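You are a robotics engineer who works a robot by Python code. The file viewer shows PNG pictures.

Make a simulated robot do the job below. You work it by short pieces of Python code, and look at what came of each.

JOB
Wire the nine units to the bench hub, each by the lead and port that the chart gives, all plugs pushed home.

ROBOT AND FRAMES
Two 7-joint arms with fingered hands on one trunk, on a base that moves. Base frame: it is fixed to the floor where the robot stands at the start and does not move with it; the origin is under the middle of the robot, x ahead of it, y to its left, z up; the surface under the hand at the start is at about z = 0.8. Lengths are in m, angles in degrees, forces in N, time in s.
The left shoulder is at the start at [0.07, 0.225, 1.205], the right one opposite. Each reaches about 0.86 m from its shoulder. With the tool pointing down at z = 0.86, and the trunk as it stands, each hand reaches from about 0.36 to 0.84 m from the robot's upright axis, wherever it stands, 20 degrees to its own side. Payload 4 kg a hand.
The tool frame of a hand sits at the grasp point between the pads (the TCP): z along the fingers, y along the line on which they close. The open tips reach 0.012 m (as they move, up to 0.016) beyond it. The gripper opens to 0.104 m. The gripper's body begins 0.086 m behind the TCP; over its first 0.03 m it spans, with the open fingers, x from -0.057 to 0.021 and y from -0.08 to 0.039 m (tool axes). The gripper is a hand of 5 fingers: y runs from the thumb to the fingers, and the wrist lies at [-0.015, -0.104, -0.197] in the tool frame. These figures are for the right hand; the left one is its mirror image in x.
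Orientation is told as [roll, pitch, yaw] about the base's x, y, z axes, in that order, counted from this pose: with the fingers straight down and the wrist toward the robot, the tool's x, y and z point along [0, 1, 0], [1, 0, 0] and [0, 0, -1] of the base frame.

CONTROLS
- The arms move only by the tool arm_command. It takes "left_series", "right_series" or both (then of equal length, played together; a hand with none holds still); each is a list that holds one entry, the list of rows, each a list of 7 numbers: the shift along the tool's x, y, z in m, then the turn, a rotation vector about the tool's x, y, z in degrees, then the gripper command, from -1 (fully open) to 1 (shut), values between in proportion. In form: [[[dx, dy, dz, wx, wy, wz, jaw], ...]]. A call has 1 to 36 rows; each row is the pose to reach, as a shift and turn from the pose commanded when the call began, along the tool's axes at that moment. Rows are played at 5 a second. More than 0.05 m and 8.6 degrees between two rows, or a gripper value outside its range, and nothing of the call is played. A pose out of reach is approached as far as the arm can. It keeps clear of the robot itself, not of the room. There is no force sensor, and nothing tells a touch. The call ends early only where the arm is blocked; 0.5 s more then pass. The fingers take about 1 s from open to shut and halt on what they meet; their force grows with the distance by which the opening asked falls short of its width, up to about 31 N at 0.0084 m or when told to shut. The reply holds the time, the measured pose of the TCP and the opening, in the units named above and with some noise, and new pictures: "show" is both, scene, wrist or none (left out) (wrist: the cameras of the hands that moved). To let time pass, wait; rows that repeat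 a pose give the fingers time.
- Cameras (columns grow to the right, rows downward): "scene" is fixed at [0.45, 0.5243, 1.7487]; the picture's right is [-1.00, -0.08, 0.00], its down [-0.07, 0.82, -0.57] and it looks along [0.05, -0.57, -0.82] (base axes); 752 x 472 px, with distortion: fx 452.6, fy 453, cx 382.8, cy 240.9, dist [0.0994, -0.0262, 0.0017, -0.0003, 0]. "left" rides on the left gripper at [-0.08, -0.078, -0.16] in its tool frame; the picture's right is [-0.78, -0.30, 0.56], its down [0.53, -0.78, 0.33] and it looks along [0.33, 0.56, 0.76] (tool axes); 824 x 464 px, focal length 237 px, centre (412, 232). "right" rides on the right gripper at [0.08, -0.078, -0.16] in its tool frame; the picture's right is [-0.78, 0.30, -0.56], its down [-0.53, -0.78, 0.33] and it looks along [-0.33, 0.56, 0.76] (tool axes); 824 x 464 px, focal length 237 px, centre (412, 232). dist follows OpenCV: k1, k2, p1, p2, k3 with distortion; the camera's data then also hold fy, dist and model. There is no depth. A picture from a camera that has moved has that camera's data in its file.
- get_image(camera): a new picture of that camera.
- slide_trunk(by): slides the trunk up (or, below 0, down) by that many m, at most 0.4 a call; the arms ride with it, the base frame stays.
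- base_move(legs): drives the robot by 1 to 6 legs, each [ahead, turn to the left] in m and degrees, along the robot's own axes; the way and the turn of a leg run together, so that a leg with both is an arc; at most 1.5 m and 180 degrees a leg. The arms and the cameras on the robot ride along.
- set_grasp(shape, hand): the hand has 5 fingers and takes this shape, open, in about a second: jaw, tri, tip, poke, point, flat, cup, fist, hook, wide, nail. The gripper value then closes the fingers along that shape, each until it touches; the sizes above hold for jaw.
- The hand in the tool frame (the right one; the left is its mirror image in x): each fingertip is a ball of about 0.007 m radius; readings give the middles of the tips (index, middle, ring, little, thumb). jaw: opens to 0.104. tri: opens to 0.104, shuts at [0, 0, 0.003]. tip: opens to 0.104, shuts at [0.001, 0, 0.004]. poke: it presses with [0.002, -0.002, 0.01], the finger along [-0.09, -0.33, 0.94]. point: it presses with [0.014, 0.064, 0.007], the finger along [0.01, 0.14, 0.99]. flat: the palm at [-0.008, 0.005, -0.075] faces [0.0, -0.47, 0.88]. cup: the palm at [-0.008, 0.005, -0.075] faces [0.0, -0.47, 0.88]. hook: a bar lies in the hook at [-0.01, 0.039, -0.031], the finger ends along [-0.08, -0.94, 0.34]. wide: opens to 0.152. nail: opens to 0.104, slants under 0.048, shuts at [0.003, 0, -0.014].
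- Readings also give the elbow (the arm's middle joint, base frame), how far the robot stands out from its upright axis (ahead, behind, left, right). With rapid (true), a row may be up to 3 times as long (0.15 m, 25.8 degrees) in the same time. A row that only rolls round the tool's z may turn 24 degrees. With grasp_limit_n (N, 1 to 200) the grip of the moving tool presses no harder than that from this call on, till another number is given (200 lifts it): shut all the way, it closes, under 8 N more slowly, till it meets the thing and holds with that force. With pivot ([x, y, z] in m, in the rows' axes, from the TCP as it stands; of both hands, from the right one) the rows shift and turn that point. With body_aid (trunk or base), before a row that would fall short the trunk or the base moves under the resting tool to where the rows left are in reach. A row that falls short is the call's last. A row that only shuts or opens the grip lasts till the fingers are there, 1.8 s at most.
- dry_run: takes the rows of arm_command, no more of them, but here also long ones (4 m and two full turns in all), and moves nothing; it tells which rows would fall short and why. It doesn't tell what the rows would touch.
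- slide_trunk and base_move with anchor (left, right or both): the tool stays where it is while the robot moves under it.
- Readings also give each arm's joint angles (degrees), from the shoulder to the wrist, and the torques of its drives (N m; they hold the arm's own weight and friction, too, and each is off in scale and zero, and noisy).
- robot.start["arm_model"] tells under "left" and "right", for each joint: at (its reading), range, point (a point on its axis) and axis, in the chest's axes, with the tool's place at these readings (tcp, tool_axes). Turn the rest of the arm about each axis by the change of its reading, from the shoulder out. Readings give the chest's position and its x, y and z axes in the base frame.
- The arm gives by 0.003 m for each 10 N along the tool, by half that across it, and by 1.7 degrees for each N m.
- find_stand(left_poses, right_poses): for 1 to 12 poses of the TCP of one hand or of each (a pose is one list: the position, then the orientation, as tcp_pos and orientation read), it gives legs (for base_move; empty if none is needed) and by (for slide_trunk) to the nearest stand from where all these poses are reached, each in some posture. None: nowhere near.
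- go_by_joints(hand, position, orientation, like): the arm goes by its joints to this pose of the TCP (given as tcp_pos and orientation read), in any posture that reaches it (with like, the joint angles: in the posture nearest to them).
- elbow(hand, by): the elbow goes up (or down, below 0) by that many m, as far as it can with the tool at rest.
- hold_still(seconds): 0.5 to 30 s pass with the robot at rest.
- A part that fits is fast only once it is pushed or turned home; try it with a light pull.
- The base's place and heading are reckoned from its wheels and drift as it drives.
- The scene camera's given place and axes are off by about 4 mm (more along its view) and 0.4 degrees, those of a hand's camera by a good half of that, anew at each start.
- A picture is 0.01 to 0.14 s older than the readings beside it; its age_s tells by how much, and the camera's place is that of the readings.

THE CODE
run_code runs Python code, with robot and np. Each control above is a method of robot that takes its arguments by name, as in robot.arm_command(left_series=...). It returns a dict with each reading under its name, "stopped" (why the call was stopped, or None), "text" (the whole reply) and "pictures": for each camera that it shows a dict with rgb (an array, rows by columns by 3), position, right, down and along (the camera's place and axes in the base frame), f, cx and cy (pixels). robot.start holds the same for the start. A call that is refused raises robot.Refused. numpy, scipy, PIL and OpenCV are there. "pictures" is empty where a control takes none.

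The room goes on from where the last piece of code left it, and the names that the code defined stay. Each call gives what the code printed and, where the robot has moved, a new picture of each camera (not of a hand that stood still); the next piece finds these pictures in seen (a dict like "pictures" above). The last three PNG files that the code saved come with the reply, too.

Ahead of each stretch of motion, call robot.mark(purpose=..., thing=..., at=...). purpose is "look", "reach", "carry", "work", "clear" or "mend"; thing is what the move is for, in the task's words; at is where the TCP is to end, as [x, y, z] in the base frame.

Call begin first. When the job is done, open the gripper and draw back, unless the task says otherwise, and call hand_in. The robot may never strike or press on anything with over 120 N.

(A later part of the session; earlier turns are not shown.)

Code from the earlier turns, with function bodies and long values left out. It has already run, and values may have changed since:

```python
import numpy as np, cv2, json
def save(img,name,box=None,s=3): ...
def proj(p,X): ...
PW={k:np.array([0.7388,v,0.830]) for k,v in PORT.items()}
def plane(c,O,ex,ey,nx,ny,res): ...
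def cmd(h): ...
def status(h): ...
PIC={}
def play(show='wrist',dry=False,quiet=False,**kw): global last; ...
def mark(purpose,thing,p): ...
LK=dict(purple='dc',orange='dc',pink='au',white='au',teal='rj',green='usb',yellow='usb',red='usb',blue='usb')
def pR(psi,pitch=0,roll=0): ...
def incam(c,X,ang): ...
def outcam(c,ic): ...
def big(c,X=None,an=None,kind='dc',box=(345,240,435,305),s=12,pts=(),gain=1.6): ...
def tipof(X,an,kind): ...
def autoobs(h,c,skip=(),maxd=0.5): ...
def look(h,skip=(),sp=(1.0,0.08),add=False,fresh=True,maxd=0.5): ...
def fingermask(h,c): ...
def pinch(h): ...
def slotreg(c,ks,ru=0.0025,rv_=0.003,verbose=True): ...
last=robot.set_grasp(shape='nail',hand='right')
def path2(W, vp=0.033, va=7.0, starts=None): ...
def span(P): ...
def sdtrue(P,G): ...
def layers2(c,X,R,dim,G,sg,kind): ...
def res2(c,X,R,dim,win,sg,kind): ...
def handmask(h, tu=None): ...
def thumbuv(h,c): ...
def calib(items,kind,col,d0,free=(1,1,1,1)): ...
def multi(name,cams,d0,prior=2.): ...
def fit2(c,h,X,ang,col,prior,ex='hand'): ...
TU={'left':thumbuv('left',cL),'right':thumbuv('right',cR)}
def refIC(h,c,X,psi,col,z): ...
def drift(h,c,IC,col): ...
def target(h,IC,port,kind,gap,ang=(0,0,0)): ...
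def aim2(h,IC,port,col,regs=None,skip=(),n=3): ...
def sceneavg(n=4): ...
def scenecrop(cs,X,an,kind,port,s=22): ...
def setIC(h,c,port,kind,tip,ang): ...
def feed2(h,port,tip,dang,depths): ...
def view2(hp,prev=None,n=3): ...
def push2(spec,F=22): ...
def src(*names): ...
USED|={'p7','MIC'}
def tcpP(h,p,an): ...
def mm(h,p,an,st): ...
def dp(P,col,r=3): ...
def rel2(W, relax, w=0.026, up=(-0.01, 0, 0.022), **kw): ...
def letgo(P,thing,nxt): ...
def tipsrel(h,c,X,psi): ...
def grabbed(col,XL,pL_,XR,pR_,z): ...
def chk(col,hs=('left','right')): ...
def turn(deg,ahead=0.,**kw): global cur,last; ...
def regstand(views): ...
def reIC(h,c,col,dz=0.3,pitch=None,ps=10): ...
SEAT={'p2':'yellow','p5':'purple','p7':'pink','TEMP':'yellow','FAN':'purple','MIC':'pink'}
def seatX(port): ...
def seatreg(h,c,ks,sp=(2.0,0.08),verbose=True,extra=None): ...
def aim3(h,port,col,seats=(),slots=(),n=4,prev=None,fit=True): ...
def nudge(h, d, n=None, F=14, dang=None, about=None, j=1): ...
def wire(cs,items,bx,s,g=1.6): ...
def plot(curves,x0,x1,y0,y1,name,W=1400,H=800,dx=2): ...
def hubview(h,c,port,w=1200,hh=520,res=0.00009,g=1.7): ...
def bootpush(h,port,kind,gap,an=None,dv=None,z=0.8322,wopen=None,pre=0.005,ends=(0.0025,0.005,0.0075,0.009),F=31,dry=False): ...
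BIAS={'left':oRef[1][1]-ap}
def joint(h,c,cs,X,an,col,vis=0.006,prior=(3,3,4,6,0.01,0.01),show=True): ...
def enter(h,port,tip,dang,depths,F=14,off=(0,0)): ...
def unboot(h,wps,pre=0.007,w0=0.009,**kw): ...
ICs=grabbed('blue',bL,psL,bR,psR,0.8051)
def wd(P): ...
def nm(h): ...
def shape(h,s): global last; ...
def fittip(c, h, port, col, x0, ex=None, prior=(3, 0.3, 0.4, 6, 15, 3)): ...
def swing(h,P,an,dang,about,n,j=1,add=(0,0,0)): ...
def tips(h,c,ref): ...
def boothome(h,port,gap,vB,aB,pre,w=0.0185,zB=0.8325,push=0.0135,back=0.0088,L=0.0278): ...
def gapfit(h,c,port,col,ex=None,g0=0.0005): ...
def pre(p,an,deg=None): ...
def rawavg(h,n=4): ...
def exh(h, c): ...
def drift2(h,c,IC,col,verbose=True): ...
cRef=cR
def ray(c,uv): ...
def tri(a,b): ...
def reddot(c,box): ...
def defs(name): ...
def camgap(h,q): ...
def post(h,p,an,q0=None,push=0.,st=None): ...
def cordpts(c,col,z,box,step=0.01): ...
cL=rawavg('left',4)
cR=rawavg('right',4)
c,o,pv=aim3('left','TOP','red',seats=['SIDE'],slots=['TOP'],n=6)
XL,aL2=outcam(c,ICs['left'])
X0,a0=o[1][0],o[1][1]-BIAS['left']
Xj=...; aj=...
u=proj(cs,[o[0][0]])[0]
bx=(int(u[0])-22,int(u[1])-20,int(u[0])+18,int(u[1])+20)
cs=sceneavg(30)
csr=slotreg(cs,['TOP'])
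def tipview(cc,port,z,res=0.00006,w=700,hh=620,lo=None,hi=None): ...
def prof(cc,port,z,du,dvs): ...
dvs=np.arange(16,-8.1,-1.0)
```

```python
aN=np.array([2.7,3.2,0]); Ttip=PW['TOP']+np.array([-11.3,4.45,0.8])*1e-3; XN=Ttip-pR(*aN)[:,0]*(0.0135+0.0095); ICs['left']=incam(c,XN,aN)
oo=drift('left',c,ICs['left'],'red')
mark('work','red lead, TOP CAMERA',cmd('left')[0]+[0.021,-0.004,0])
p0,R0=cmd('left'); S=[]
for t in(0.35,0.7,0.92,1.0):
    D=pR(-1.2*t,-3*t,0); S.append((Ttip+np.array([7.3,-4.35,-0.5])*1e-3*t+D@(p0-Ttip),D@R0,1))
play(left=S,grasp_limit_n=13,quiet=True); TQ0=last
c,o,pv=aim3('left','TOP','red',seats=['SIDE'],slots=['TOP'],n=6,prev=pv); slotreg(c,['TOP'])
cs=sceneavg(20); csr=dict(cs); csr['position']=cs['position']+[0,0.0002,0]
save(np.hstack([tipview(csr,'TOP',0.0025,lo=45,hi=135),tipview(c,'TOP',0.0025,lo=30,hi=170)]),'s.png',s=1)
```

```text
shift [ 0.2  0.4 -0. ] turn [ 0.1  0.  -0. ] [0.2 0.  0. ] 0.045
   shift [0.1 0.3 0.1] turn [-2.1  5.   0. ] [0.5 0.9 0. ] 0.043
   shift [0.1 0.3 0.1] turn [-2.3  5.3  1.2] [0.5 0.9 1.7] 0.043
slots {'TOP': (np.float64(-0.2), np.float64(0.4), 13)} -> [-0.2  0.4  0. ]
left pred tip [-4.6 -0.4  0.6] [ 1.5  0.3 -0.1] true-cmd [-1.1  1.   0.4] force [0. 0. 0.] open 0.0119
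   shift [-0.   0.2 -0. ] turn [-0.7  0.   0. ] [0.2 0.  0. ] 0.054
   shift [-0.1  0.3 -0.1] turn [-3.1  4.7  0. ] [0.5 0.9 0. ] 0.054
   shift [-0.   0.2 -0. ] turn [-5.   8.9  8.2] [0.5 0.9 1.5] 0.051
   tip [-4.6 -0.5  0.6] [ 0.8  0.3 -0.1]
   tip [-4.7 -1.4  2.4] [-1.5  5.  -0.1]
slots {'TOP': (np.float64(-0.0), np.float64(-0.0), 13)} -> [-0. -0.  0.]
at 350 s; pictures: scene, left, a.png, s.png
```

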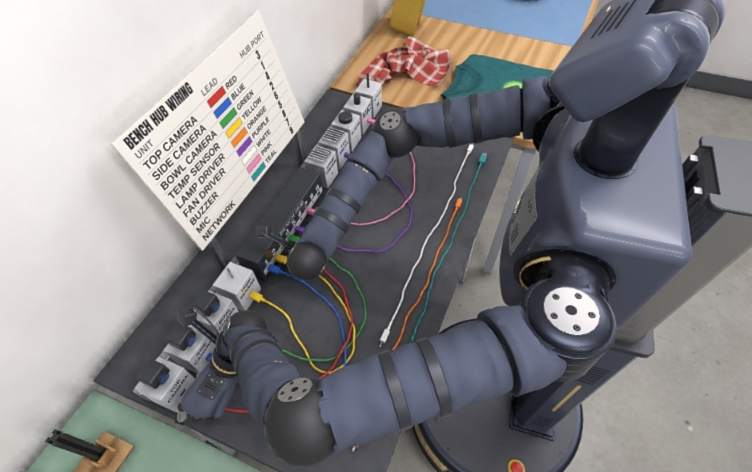

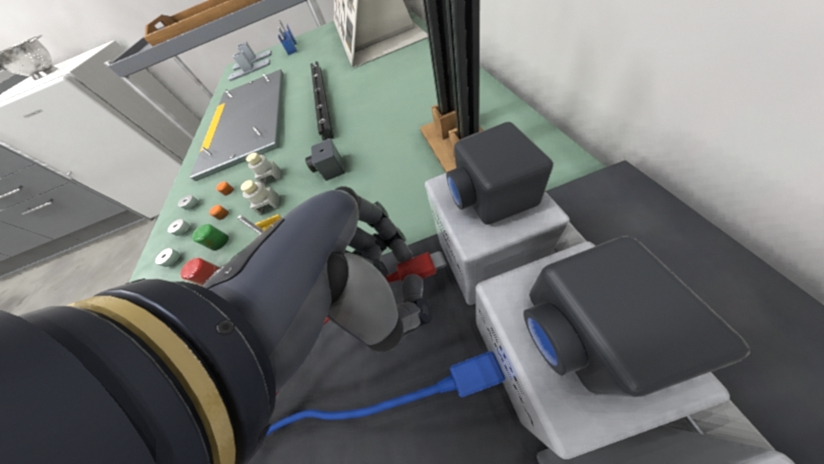

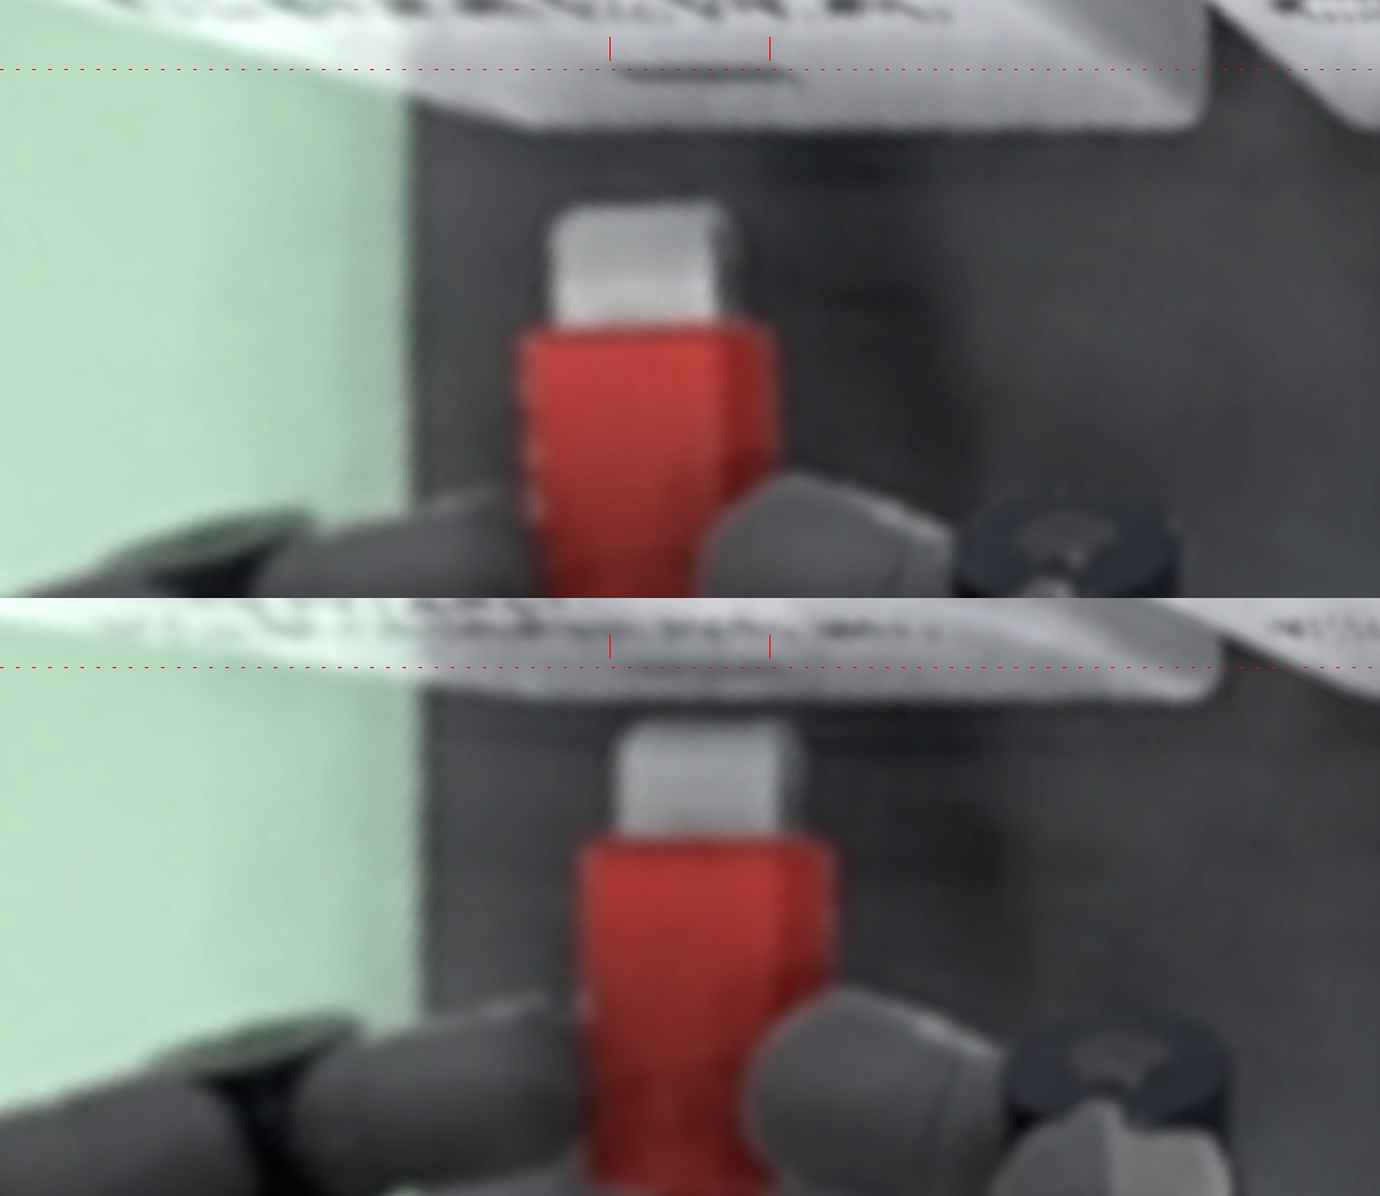

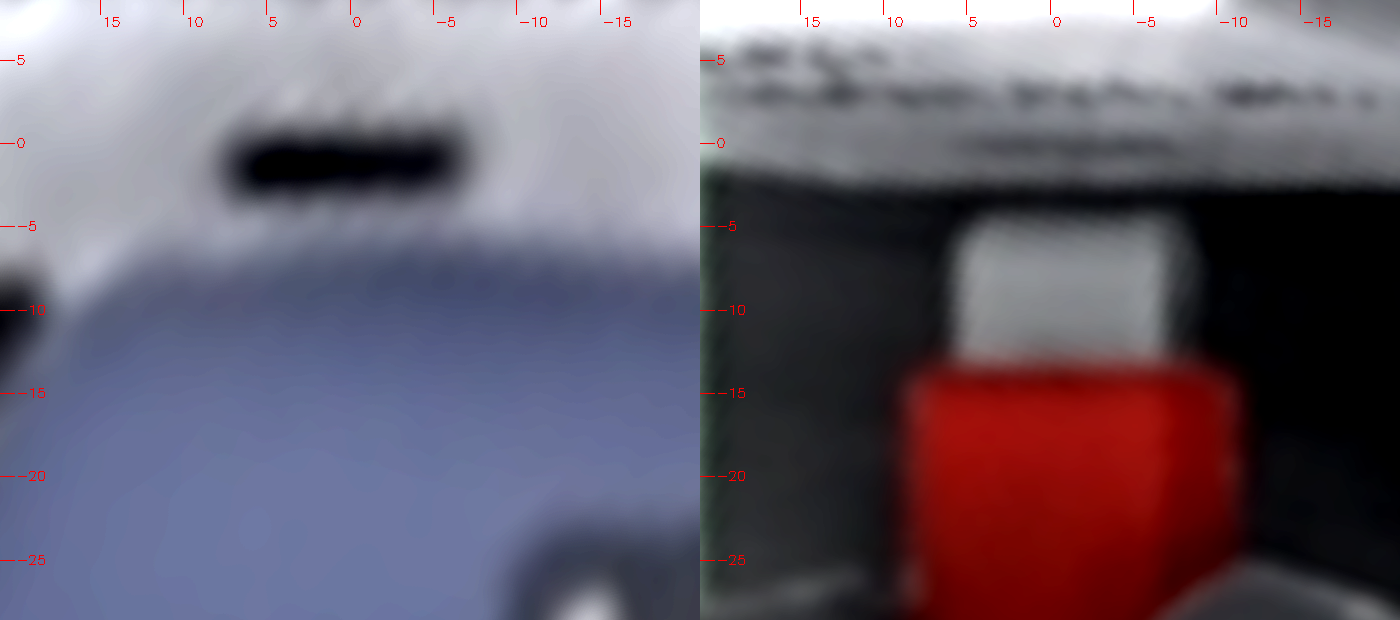

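```python
enter('left','TOP',(-4.6,-0.5,0.6),(0.6,0,0),(-2.6,-0.7,1.3,3.4,5.5),off=(0.0,0.3),F=16)
c,o,pv=aim3('left','TOP','red',seats=['SIDE'],n=6,prev=pv); status('left'); tips('left',c,PW['TOP'])
```

```text
left pred tip [2.7 1.3 0. ] [ 2.1  0.3 -0.1] true-cmd [-3.9  2.3  0. ] force [-4.5 -0.5 -0. ] open 0.012
   shift [-1.   0.2 -0. ] turn [-1.6  0.   0. ] [0.2 0.  0. ] 0.069
   shift [-1.1  0.3 -0.2] turn [-3.3  3.6  0. ] [0.4 0.9 0. ] 0.069
   shift [-1.1  0.3 -0.3] turn [-4.1  5.3  5. ] [0.5 1.  2.1] 0.069
   tip [1.7 0.9 0. ] [ 0.5  0.3 -0.1]
   tip [1.6 0.3 1.2] [-1.2  3.9 -0.1]
left t 351.1 stop None pos [0.7154 0.5475 0.8214] ang [ 1.  21.9  1.6] err mm [-3.   1.5  0.6] deg [-0.1 -0.1  0.3] open 0.012
   q [87.7, 35.7, -126.4, 76.6, -129.7, 68.0, -26.1] tq [20.11, 0.74, 8.55, -1.03, -1.26, 0.08, 0.12] idx [ -2.7  12.4 -14.1] thumb [ -1.8 -14.1 -15.2] chest z 1.2035
left tips [[-26.4, 14.2, 4.0], [-27.3, -12.3, 4.0]] true-cmd [-3.9  2.3  0. ] open 0.012 force [-4.5 -0.5 -0. ]
at 351 s; pictures: scene, left, a.png
```

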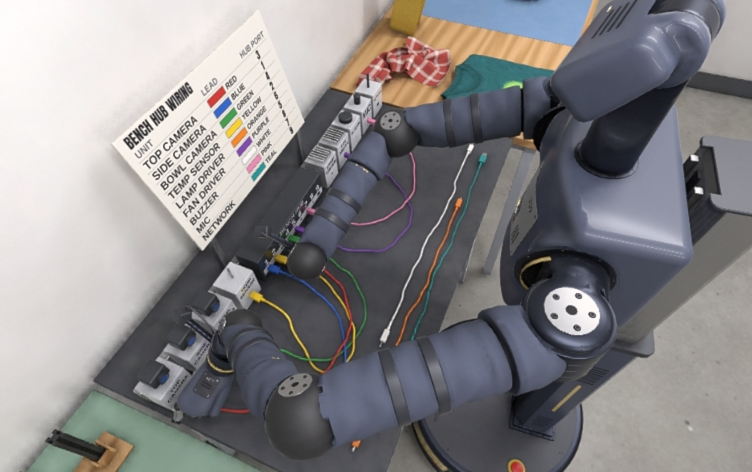

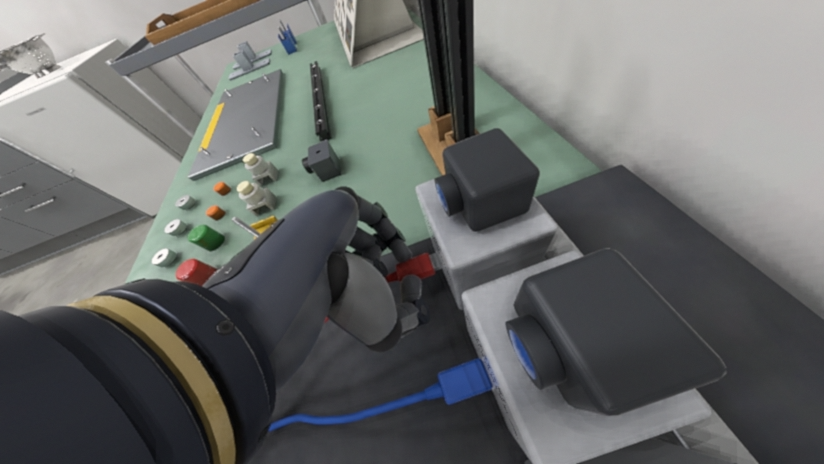

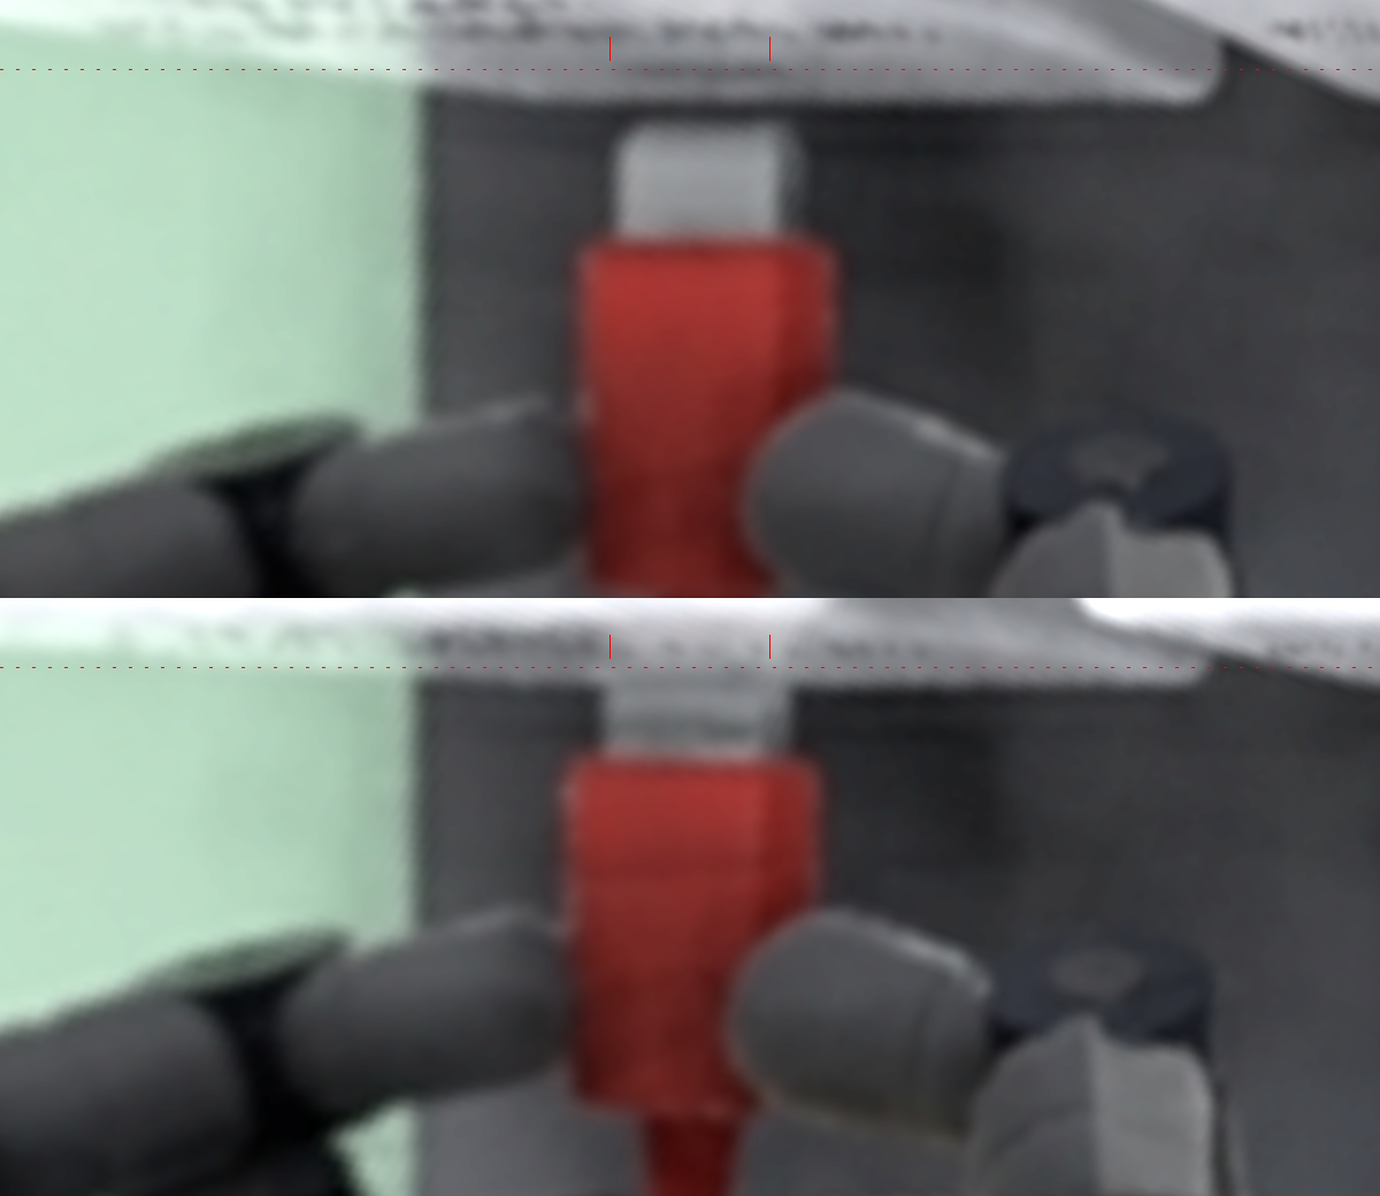

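```python
nudge('left',(6.5,-0.3,0.0),n=4,F=20,dang=(1.2,0,0),about=pinch('left'))
c,o,pv=aim3('left','TOP','red',seats=['SIDE'],n=6,prev=pv); status('left'); tips('left',c,PW['TOP'])
```

```text
left pred tip [ 8.1  1.3 -0.4] [ 3.1  0.4 -0.1] true-cmd [-5.   2.  -0.4] force [-7.6  0.1  0.5] open 0.0111
   shift [-4.2  0.2 -0. ] turn [-2.2  0.  -0. ] [0.2 0.  0. ] 0.068
   shift [-4.3  0.5 -0.5] turn [-4.2  4.4 -0. ] [0.4 0.9 0. ] 0.066
   shift [-4.3  0.5 -0.6] turn [-4.7  5.2  1. ] [0.5 1.  2.1] 0.066
   tip [ 3.9  0.4 -0.4] [ 0.9  0.4 -0.1]
   tip [ 3.7 -0.1  0.9] [-1.   4.7 -0.1]
left t 352.4 stop None pos [0.7212 0.5467 0.8195] ang [ 1.8 21.9  1.6] err mm [-3.7  1.  -1.3] deg [-0.1 -0.1 -0.1] open 0.0111
   q [87.2, 34.5, -126.0, 74.4, -128.6, 68.2, -26.5] tq [20.8, -0.56, 9.31, -1.2, -1.63, -0.45, 0.17] idx [ -2.7  12.4 -14.1] thumb [ -0.7 -14.1 -15.2] chest z 1.2023
left tips [[-21.2, 13.6, 3.6], [-22.7, -12.9, 3.2]] true-cmd [-5.   2.  -0.4] open 0.0111 force [-7.6  0.1  0.5]
at 352 s; pictures: scene, left, a.png
```

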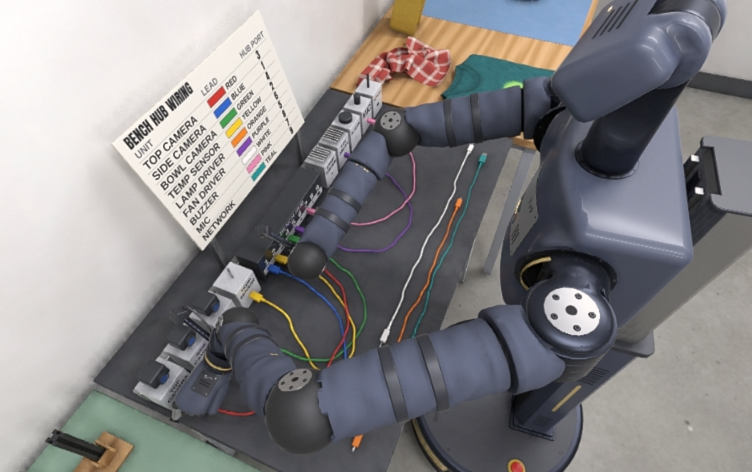

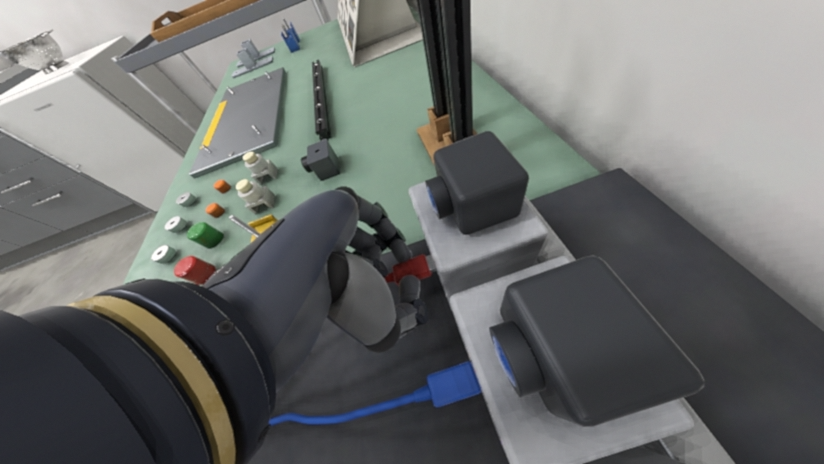

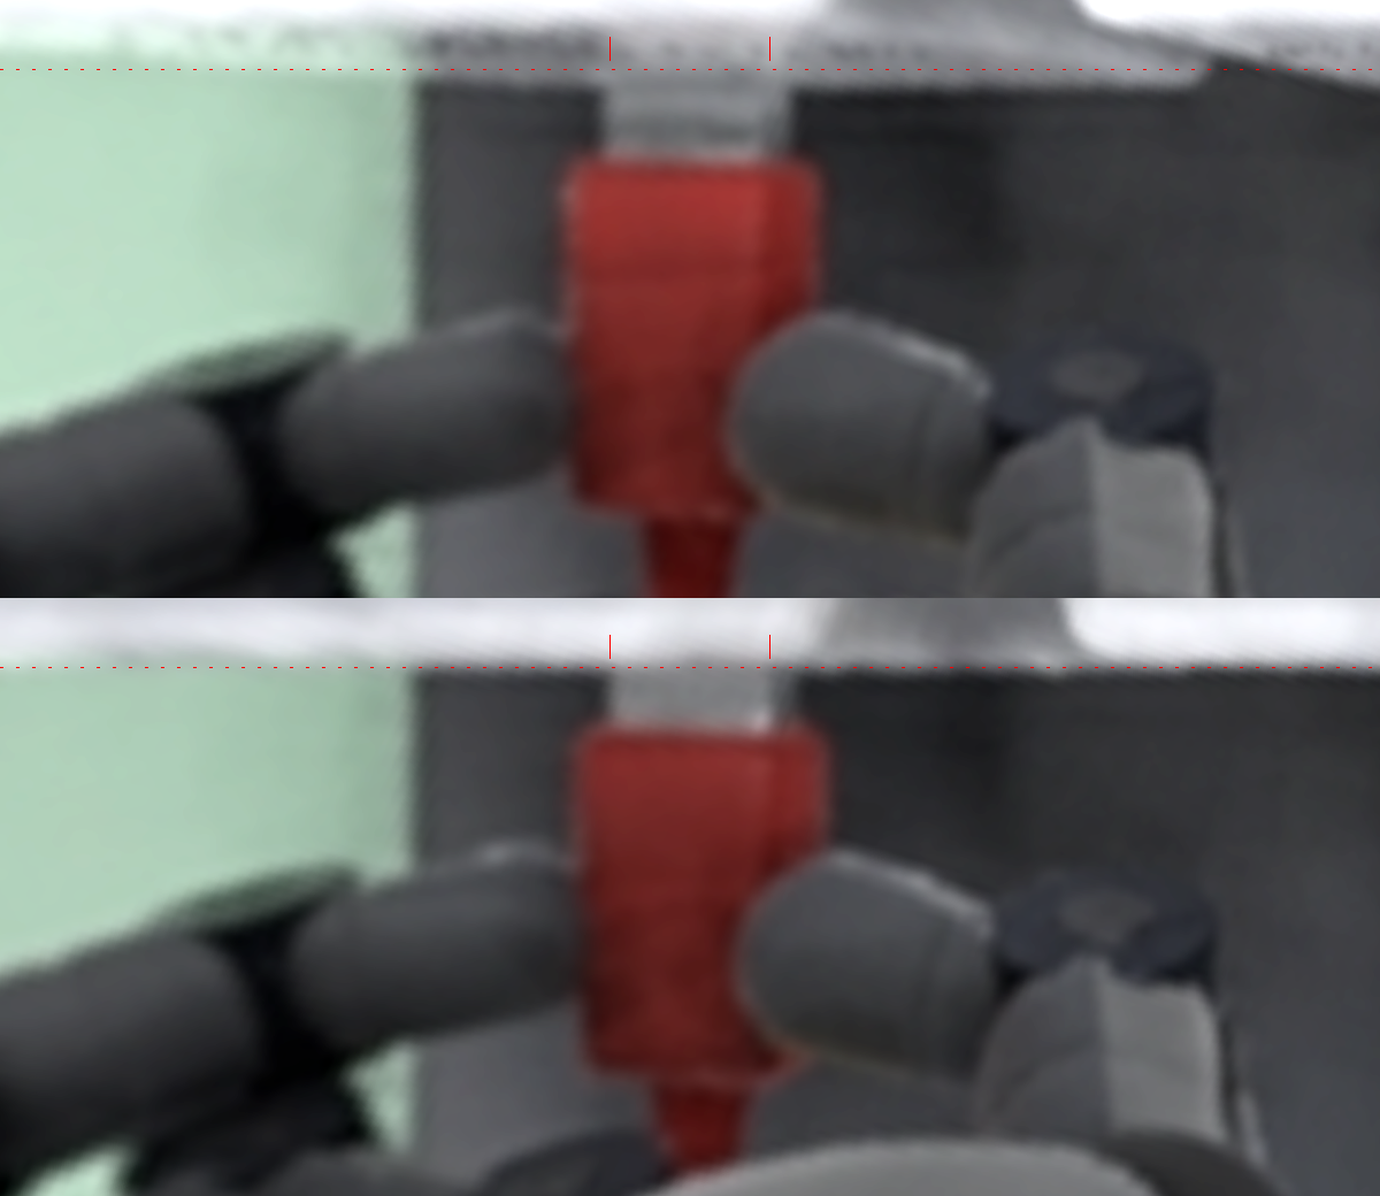

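```python
p0=pinch('left'); print(np.round(p0,4))
A,B=boothome('left','TOP',0.0053,p0[1]+0.0006,(5,26,1.8),0.004,push=0.0145)
play(left=A,grasp_limit_n=16,quiet=True,show='none'); play(left=B,grasp_limit_n=31,quiet=True)
c,o,pv=aim3('left','TOP','red',seats=['SIDE'],n=6,prev=pv,fit=False); tips('left',c,PW['TOP'])
gapfit('left',c,'TOP','red',fingermask('left',c)); gapfit('left',c,'SIDE','blue')
```

```text
[0.7218 0.5452 0.835 ]
boot 0.696 end 0.7098 6 6
left pred tip [-7.6  3.1 -0.8] [6.1 4.2 0.1] true-cmd [-9.   1.6 -0.3] force [-14.6  -0.2  -1. ] open 0.0
left tips [[-35.4, 7.9, -0.2], [-38.9, -8.2, -0.1]] true-cmd [-9.   1.6 -0.3] open 0.0 force [-14.6  -0.2  -1. ]
   TOP gap 0.93 v -0.5 yaw 2.8 0.055
   SIDE gap 0.3 v -0.0 yaw -0.1 0.055
at 357 s; pictures: scene, left, a.png
```

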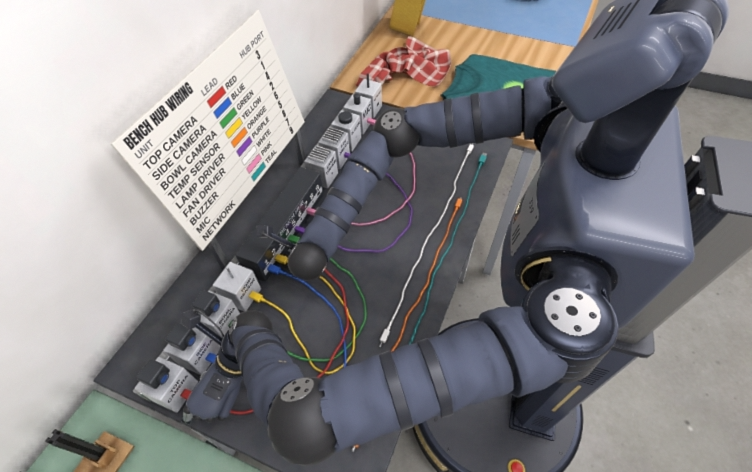

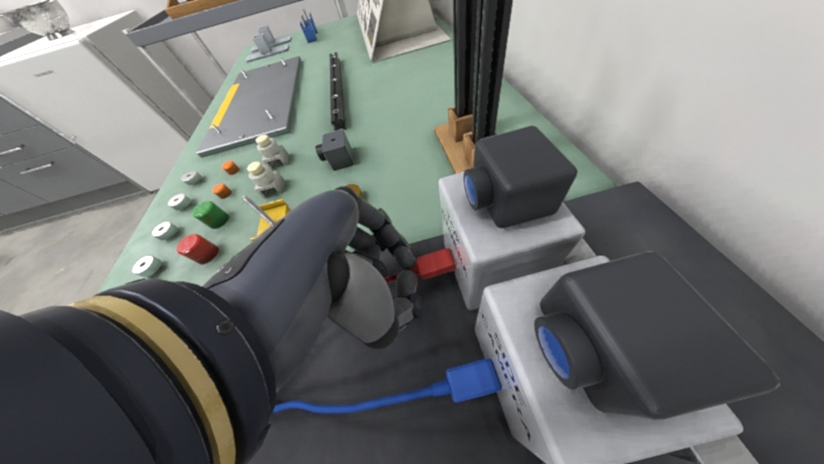

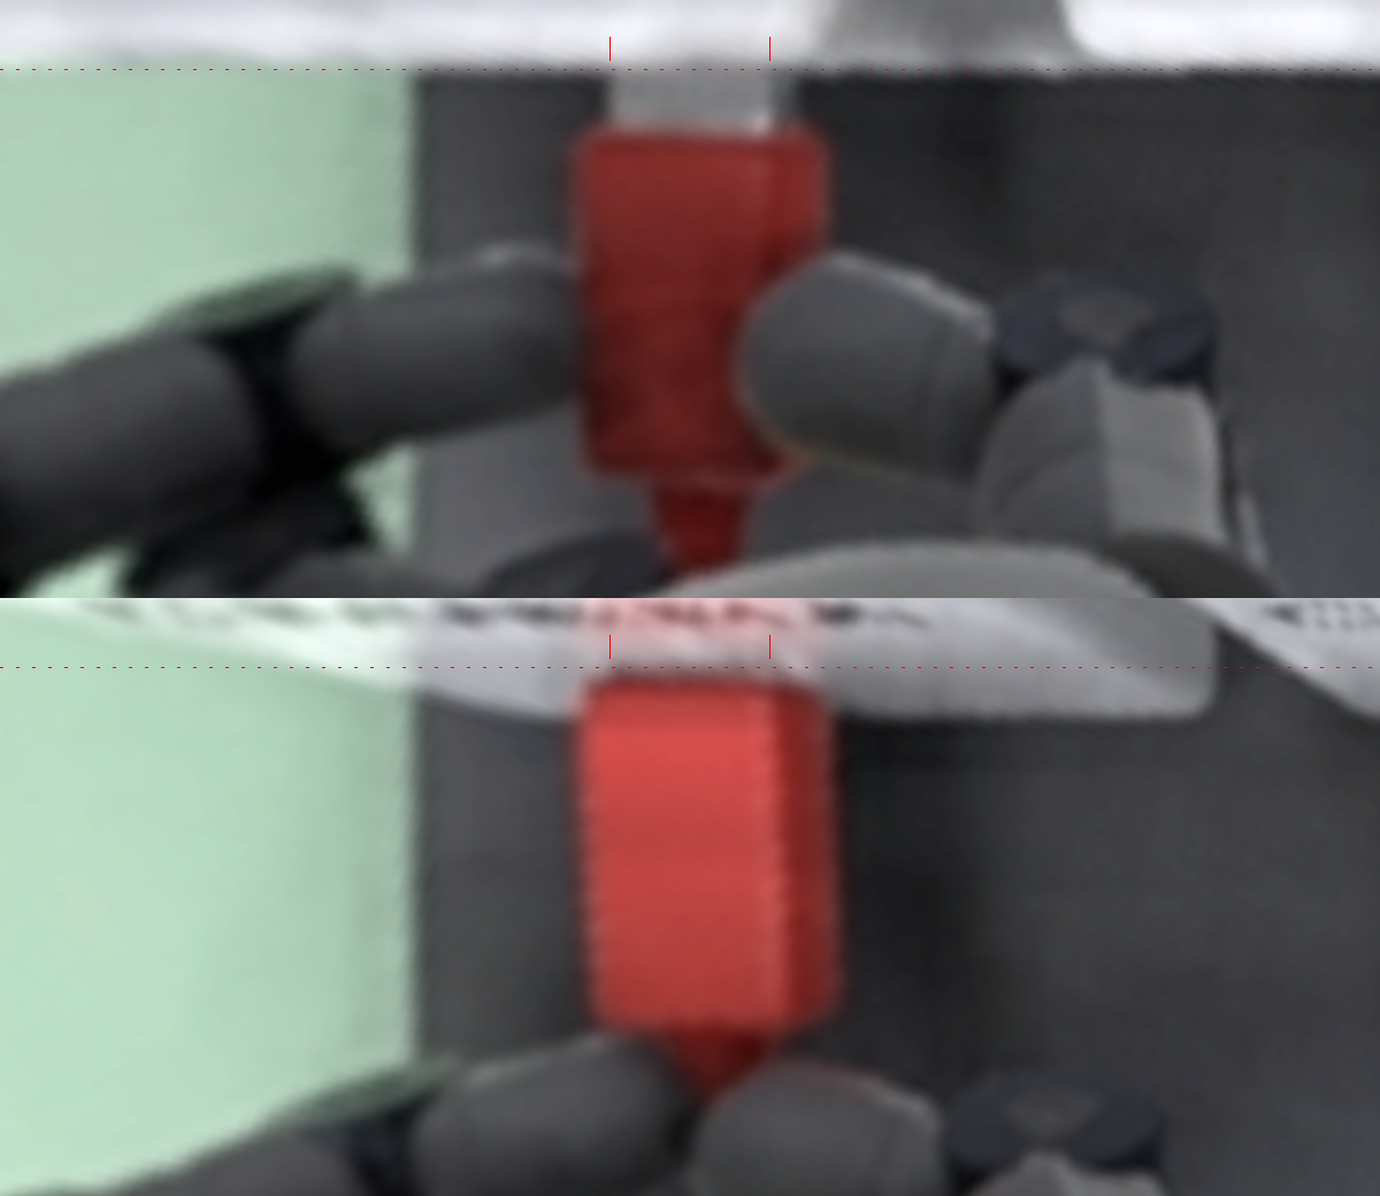

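```python
nudge('left',(2.6,1.4,0.8),n=3,F=31)
c,o,pv=aim3('left','TOP','red',seats=['SIDE'],n=6,prev=pv,fit=False); tips('left',c,PW['TOP'])
gapfit('left',c,'TOP','red',fingermask('left',c)); gapfit('left',c,'SIDE','blue')
```

```text
left pred tip [-6.7  3.6 -0.1] [6.1 4.2 0. ] true-cmd [-10.8   0.8  -0.4] force [-17.2  -1.3  -1.3] open 0.0
left tips [[-34.6, 8.5, 0.5], [-38.8, -6.7, 1.2]] true-cmd [-10.8   0.8  -0.4] open 0.0 force [-17.2  -1.3  -1.3]
   TOP gap 0.67 v -0.1 yaw 1.7 0.057
   SIDE gap 0.3 v 0.0 yaw 0.1 0.057
at 358 s; pictures: scene, a.png
```

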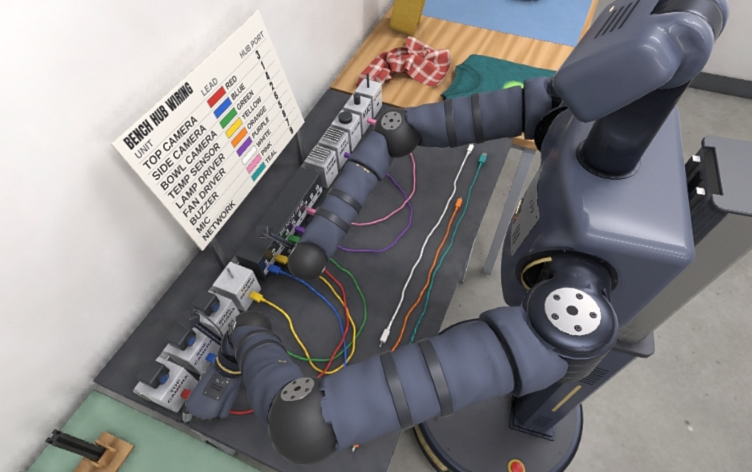

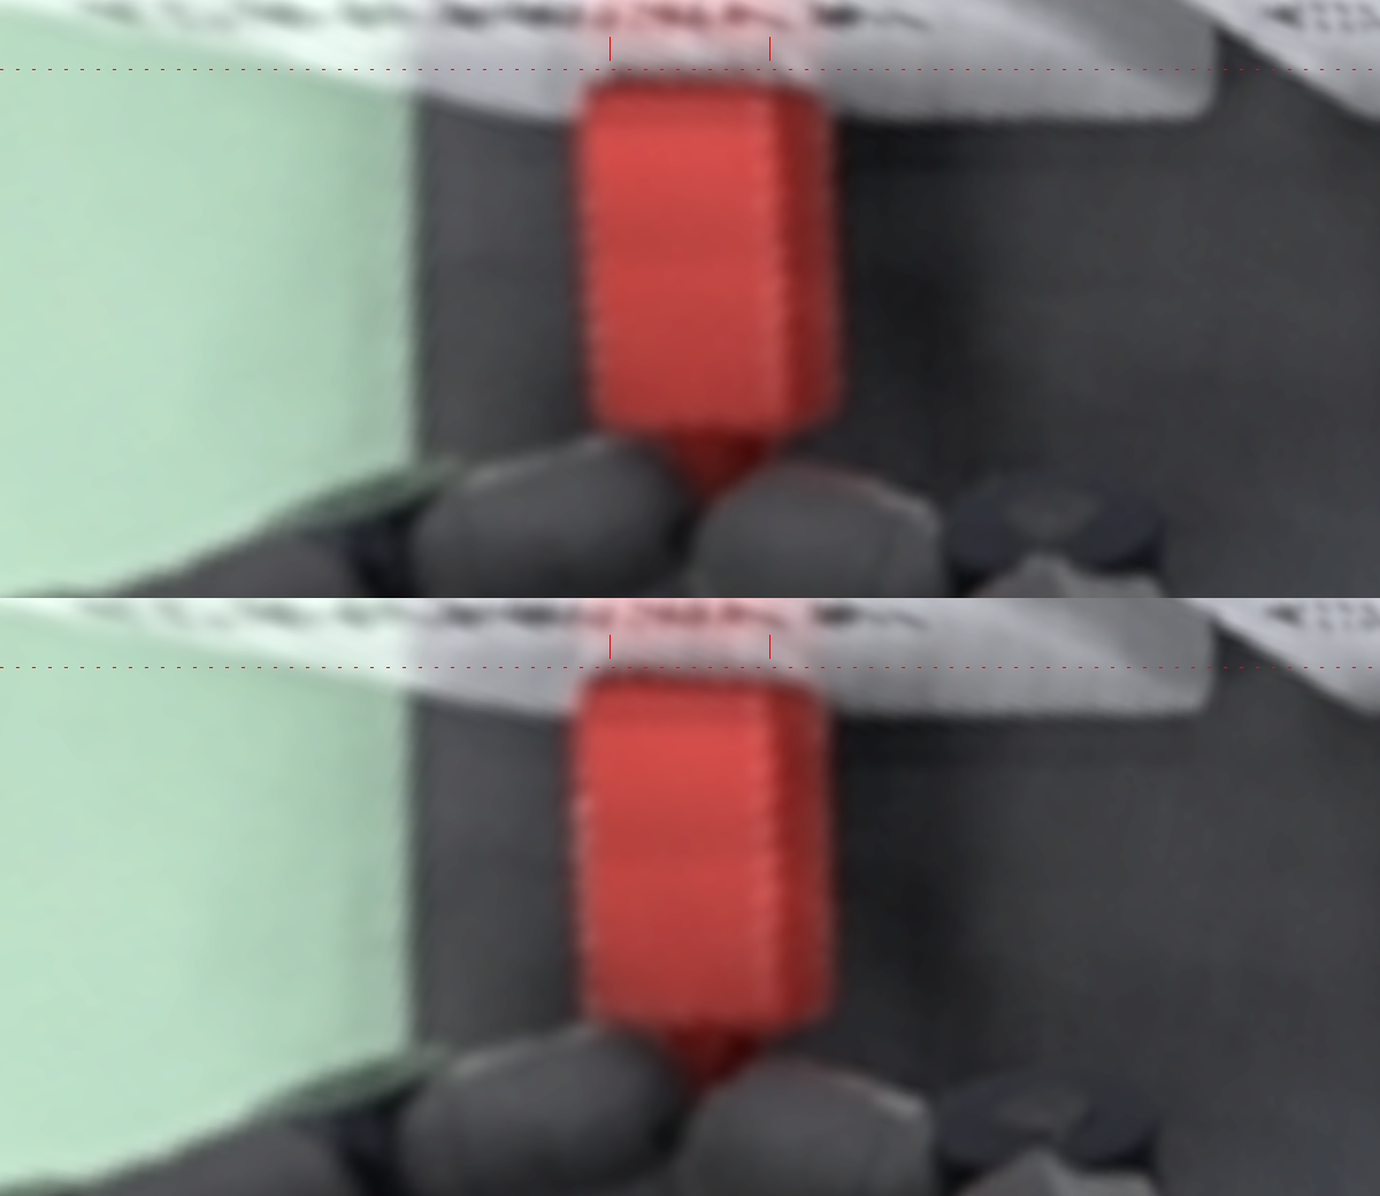

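```python
USED.add('TOP'); SEAT['TOP']='red'
def aim4(h,port,col,seats=(),slots=(),n=6,prev=None,fit=True,ports=True,save_=True):
    kind=LK[col]; c=rawavg(h,n); TU[h]=thumbuv(h,c)
    ex=autoobs(h,c,skip=() if ports else (port,)); ex={k:v for k,v in ex.items() if k in PW}
    if seats: c=seatreg(h,c,seats,sp=(1.5,0.06),verbose=False,extra=ex)
    elif ex: c=look(h,skip=() if ports else (port,),fresh=False,sp=(0.7,0.06))
    if slots: c=slotreg(c,slots,ru=0.0012,rv_=0.0018)
    Xp,ap=outcam(c,ICs[h]); print(h,'pred tip',np.round((tipof(Xp,ap,kind)-PW[port])*1e3,1),np.round(ap,1),list(ex)); tips(h,c,PW[port])
    o=None
    if fit:
        o=drift2(h,c,ICs[h],col)
        for X_,an_ in o[:2]: print('   tip',np.round((tipof(X_,an_,kind)-PW[port])*1e3,1),np.round(an_,1))
    pv=hubview(h,c,port)
    if save_: save(pv if prev is None else np.vstack([prev,pv]),'a.png',s=1.15)
    return c,o,pv
c,o,pv=aim4('right','p3','red',seats=['p1','p2','p4','p5'],n=8); slotreg(c,['p3'])
for p_ in('p1','p2','p4','p5','p7'): gapfit('right',c,p_,SEAT[p_])
cs=sceneavg(12); 
u=proj(cs,[PW['p3']-[0.02,0,0]])[0]; bx=(int(u[0])-30,int(u[1])-28,int(u[0])+26,int(u[1])+28); Xp,ap=o[0]
save(np.hstack([big(cs,box=bx,s=11,gain=1.4),wire(cs,[(Xp,ap,'usb'),(seatX('p2'),(0,0,0),'usb'),(seatX('p4'),(0,0,0),'usb')],bx,11,g=1.4)]),'s.png',s=1)
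```

```text
right pred tip [-20.    2.1   4.7] [ 0.   0.3 -0. ] ['p3', 'p6', 'p8', 'p9', 'LAMP']
right tips [[-54.2, -10.3, 5.4], [-53.3, 15.7, 8.3]] true-cmd [-0.7 -0.3  2.5] open 0.0105 force [-0.1  0.2  0.1]
   shift [0.3 1.4 0. ] turn [-1.6  0.  -0. ] [0.3 0.  0. ] 0.048
   shift [0.5 1.4 0. ] turn [-0.3  4.1 -0. ] [0.4 1.  0. ] 0.045
   shift [0.5 1.4 0. ] turn [-0.3  4.2 -1.1] [0.4 1.  1. ] 0.045
   tip [-19.7   2.9   4.7] [-1.5  0.3 -0. ]
   tip [-19.6   3.4   6.4] [-0.3  4.4 -0. ]
slots {'p3': (np.float64(-0.0), np.float64(-0.2), 69)} -> [-0.  -0.2  0. ]
   p1 gap 0.03 v 0.1 yaw 0.6 0.05
   p2 gap 0.75 v -0.3 yaw 0.9 0.067
   p4 gap 0.16 v -0.2 yaw 1.2 0.056
   p5 gap 0.18 v 0.5 yaw -1.4 0.084
   p7 gap -0.37 v -0.8 yaw 1.6 0.077
at 358 s; pictures: a.png, s.png
```

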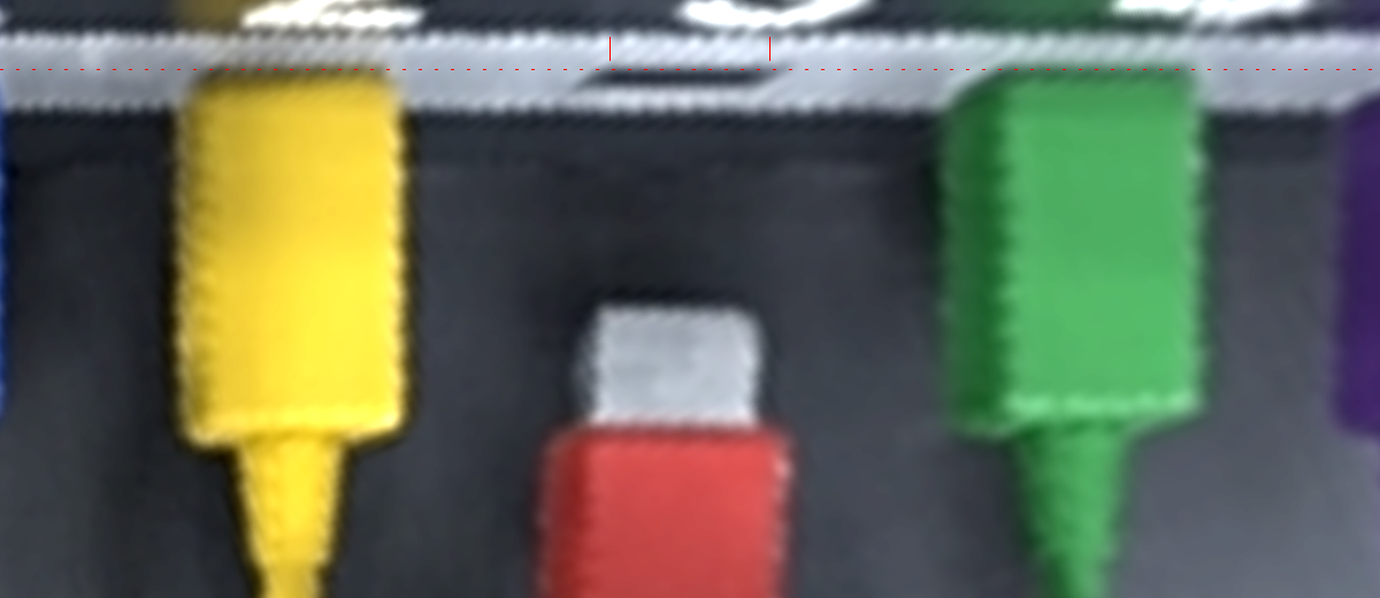

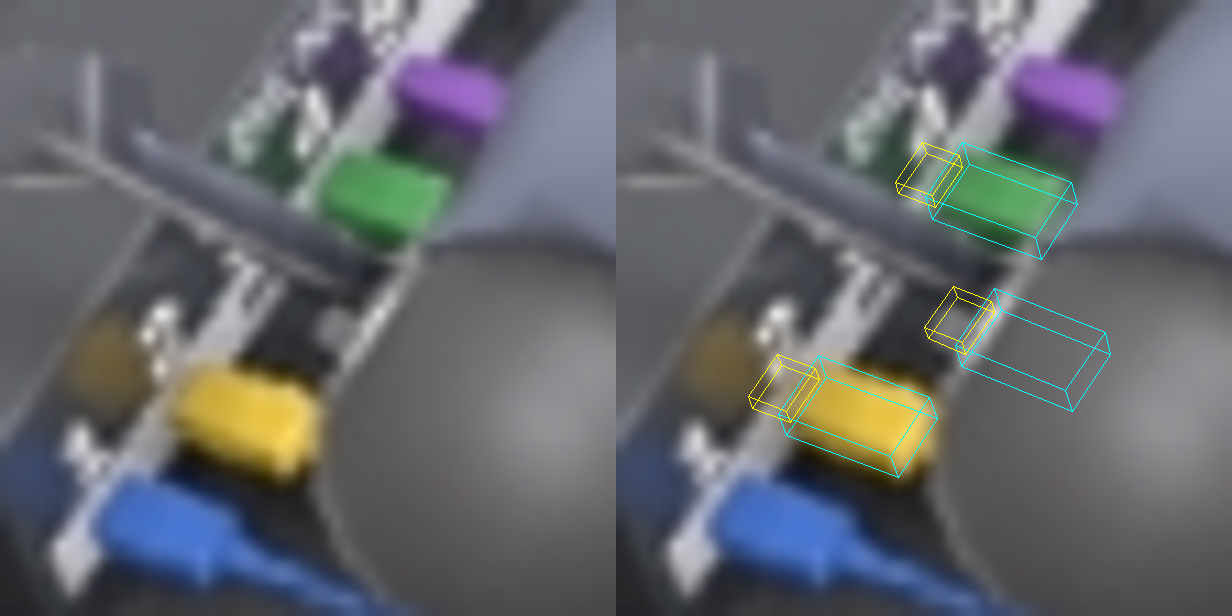

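```python
bb=(352,240,432,312)
save(np.hstack([big(cRef,box=bb,s=9,gain=1.2),big(c,box=bb,s=9,gain=1.5)]),'a.png',s=1)
cs=sceneavg(30); csr=seatreg('scene',cs,['p1','p4'],sp=(2.0,0.01)) if False else cs
save(np.hstack([tipview(csr,'p3',0.007,lo=30,hi=150,hh=700),tipview(c,'p3',0.007,lo=30,hi=170,hh=700)]),'s.png',s=1)
print([np.round(v,4) for v in fit2(c,'right',*o[1],'red',[3,2,4,10,10,6],ex=exh('right',c))], PW['p3'])
for p_ in('p1','p2','p4'): print(p_,[np.round(v,4) for v in fit2(c,'right',seatX(p_),(0,0,0),SEAT[p_],[3,2,4,10,10,6],ex=None)])
print(thumbuv('right',c),thumbuv('right',cRef))
```

```text
[array([0.6955, 0.1759, 0.8365]), array([-0.2206,  4.6242, -1.4267]), array([0.1028, 0.327 , 0.7424, 0.4356, 1.0537, 0.9919]), np.float64(0.0453)] [0.73813015 0.17207976 0.83118206]
p1 [array([0.7244, 0.2342, 0.8298]), array([0.7646, 1.254 , 1.1027]), array([0.0923, 0.0415, 0.3984, 0.15  , 1.167 , 0.5454]), np.float64(0.0493)]
p2 [array([0.7233, 0.2031, 0.8319]), array([1.61  , 2.282 , 6.6022]), array([0.0904, 0.112 , 0.4009, 0.2851, 0.971 , 0.6959]), np.float64(0.0636)]
p4 [array([0.724 , 0.1412, 0.8318]), array([2.1304, 1.7698, 3.6798]), array([0.1339, 0.3398, 0.568 , 0.5204, 0.8794, 0.7262]), np.float64(0.0543)]
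[397.05011827 290.02721874] [1481.66350057  798.63813755]
at 358 s; pictures: a.png, s.png
```

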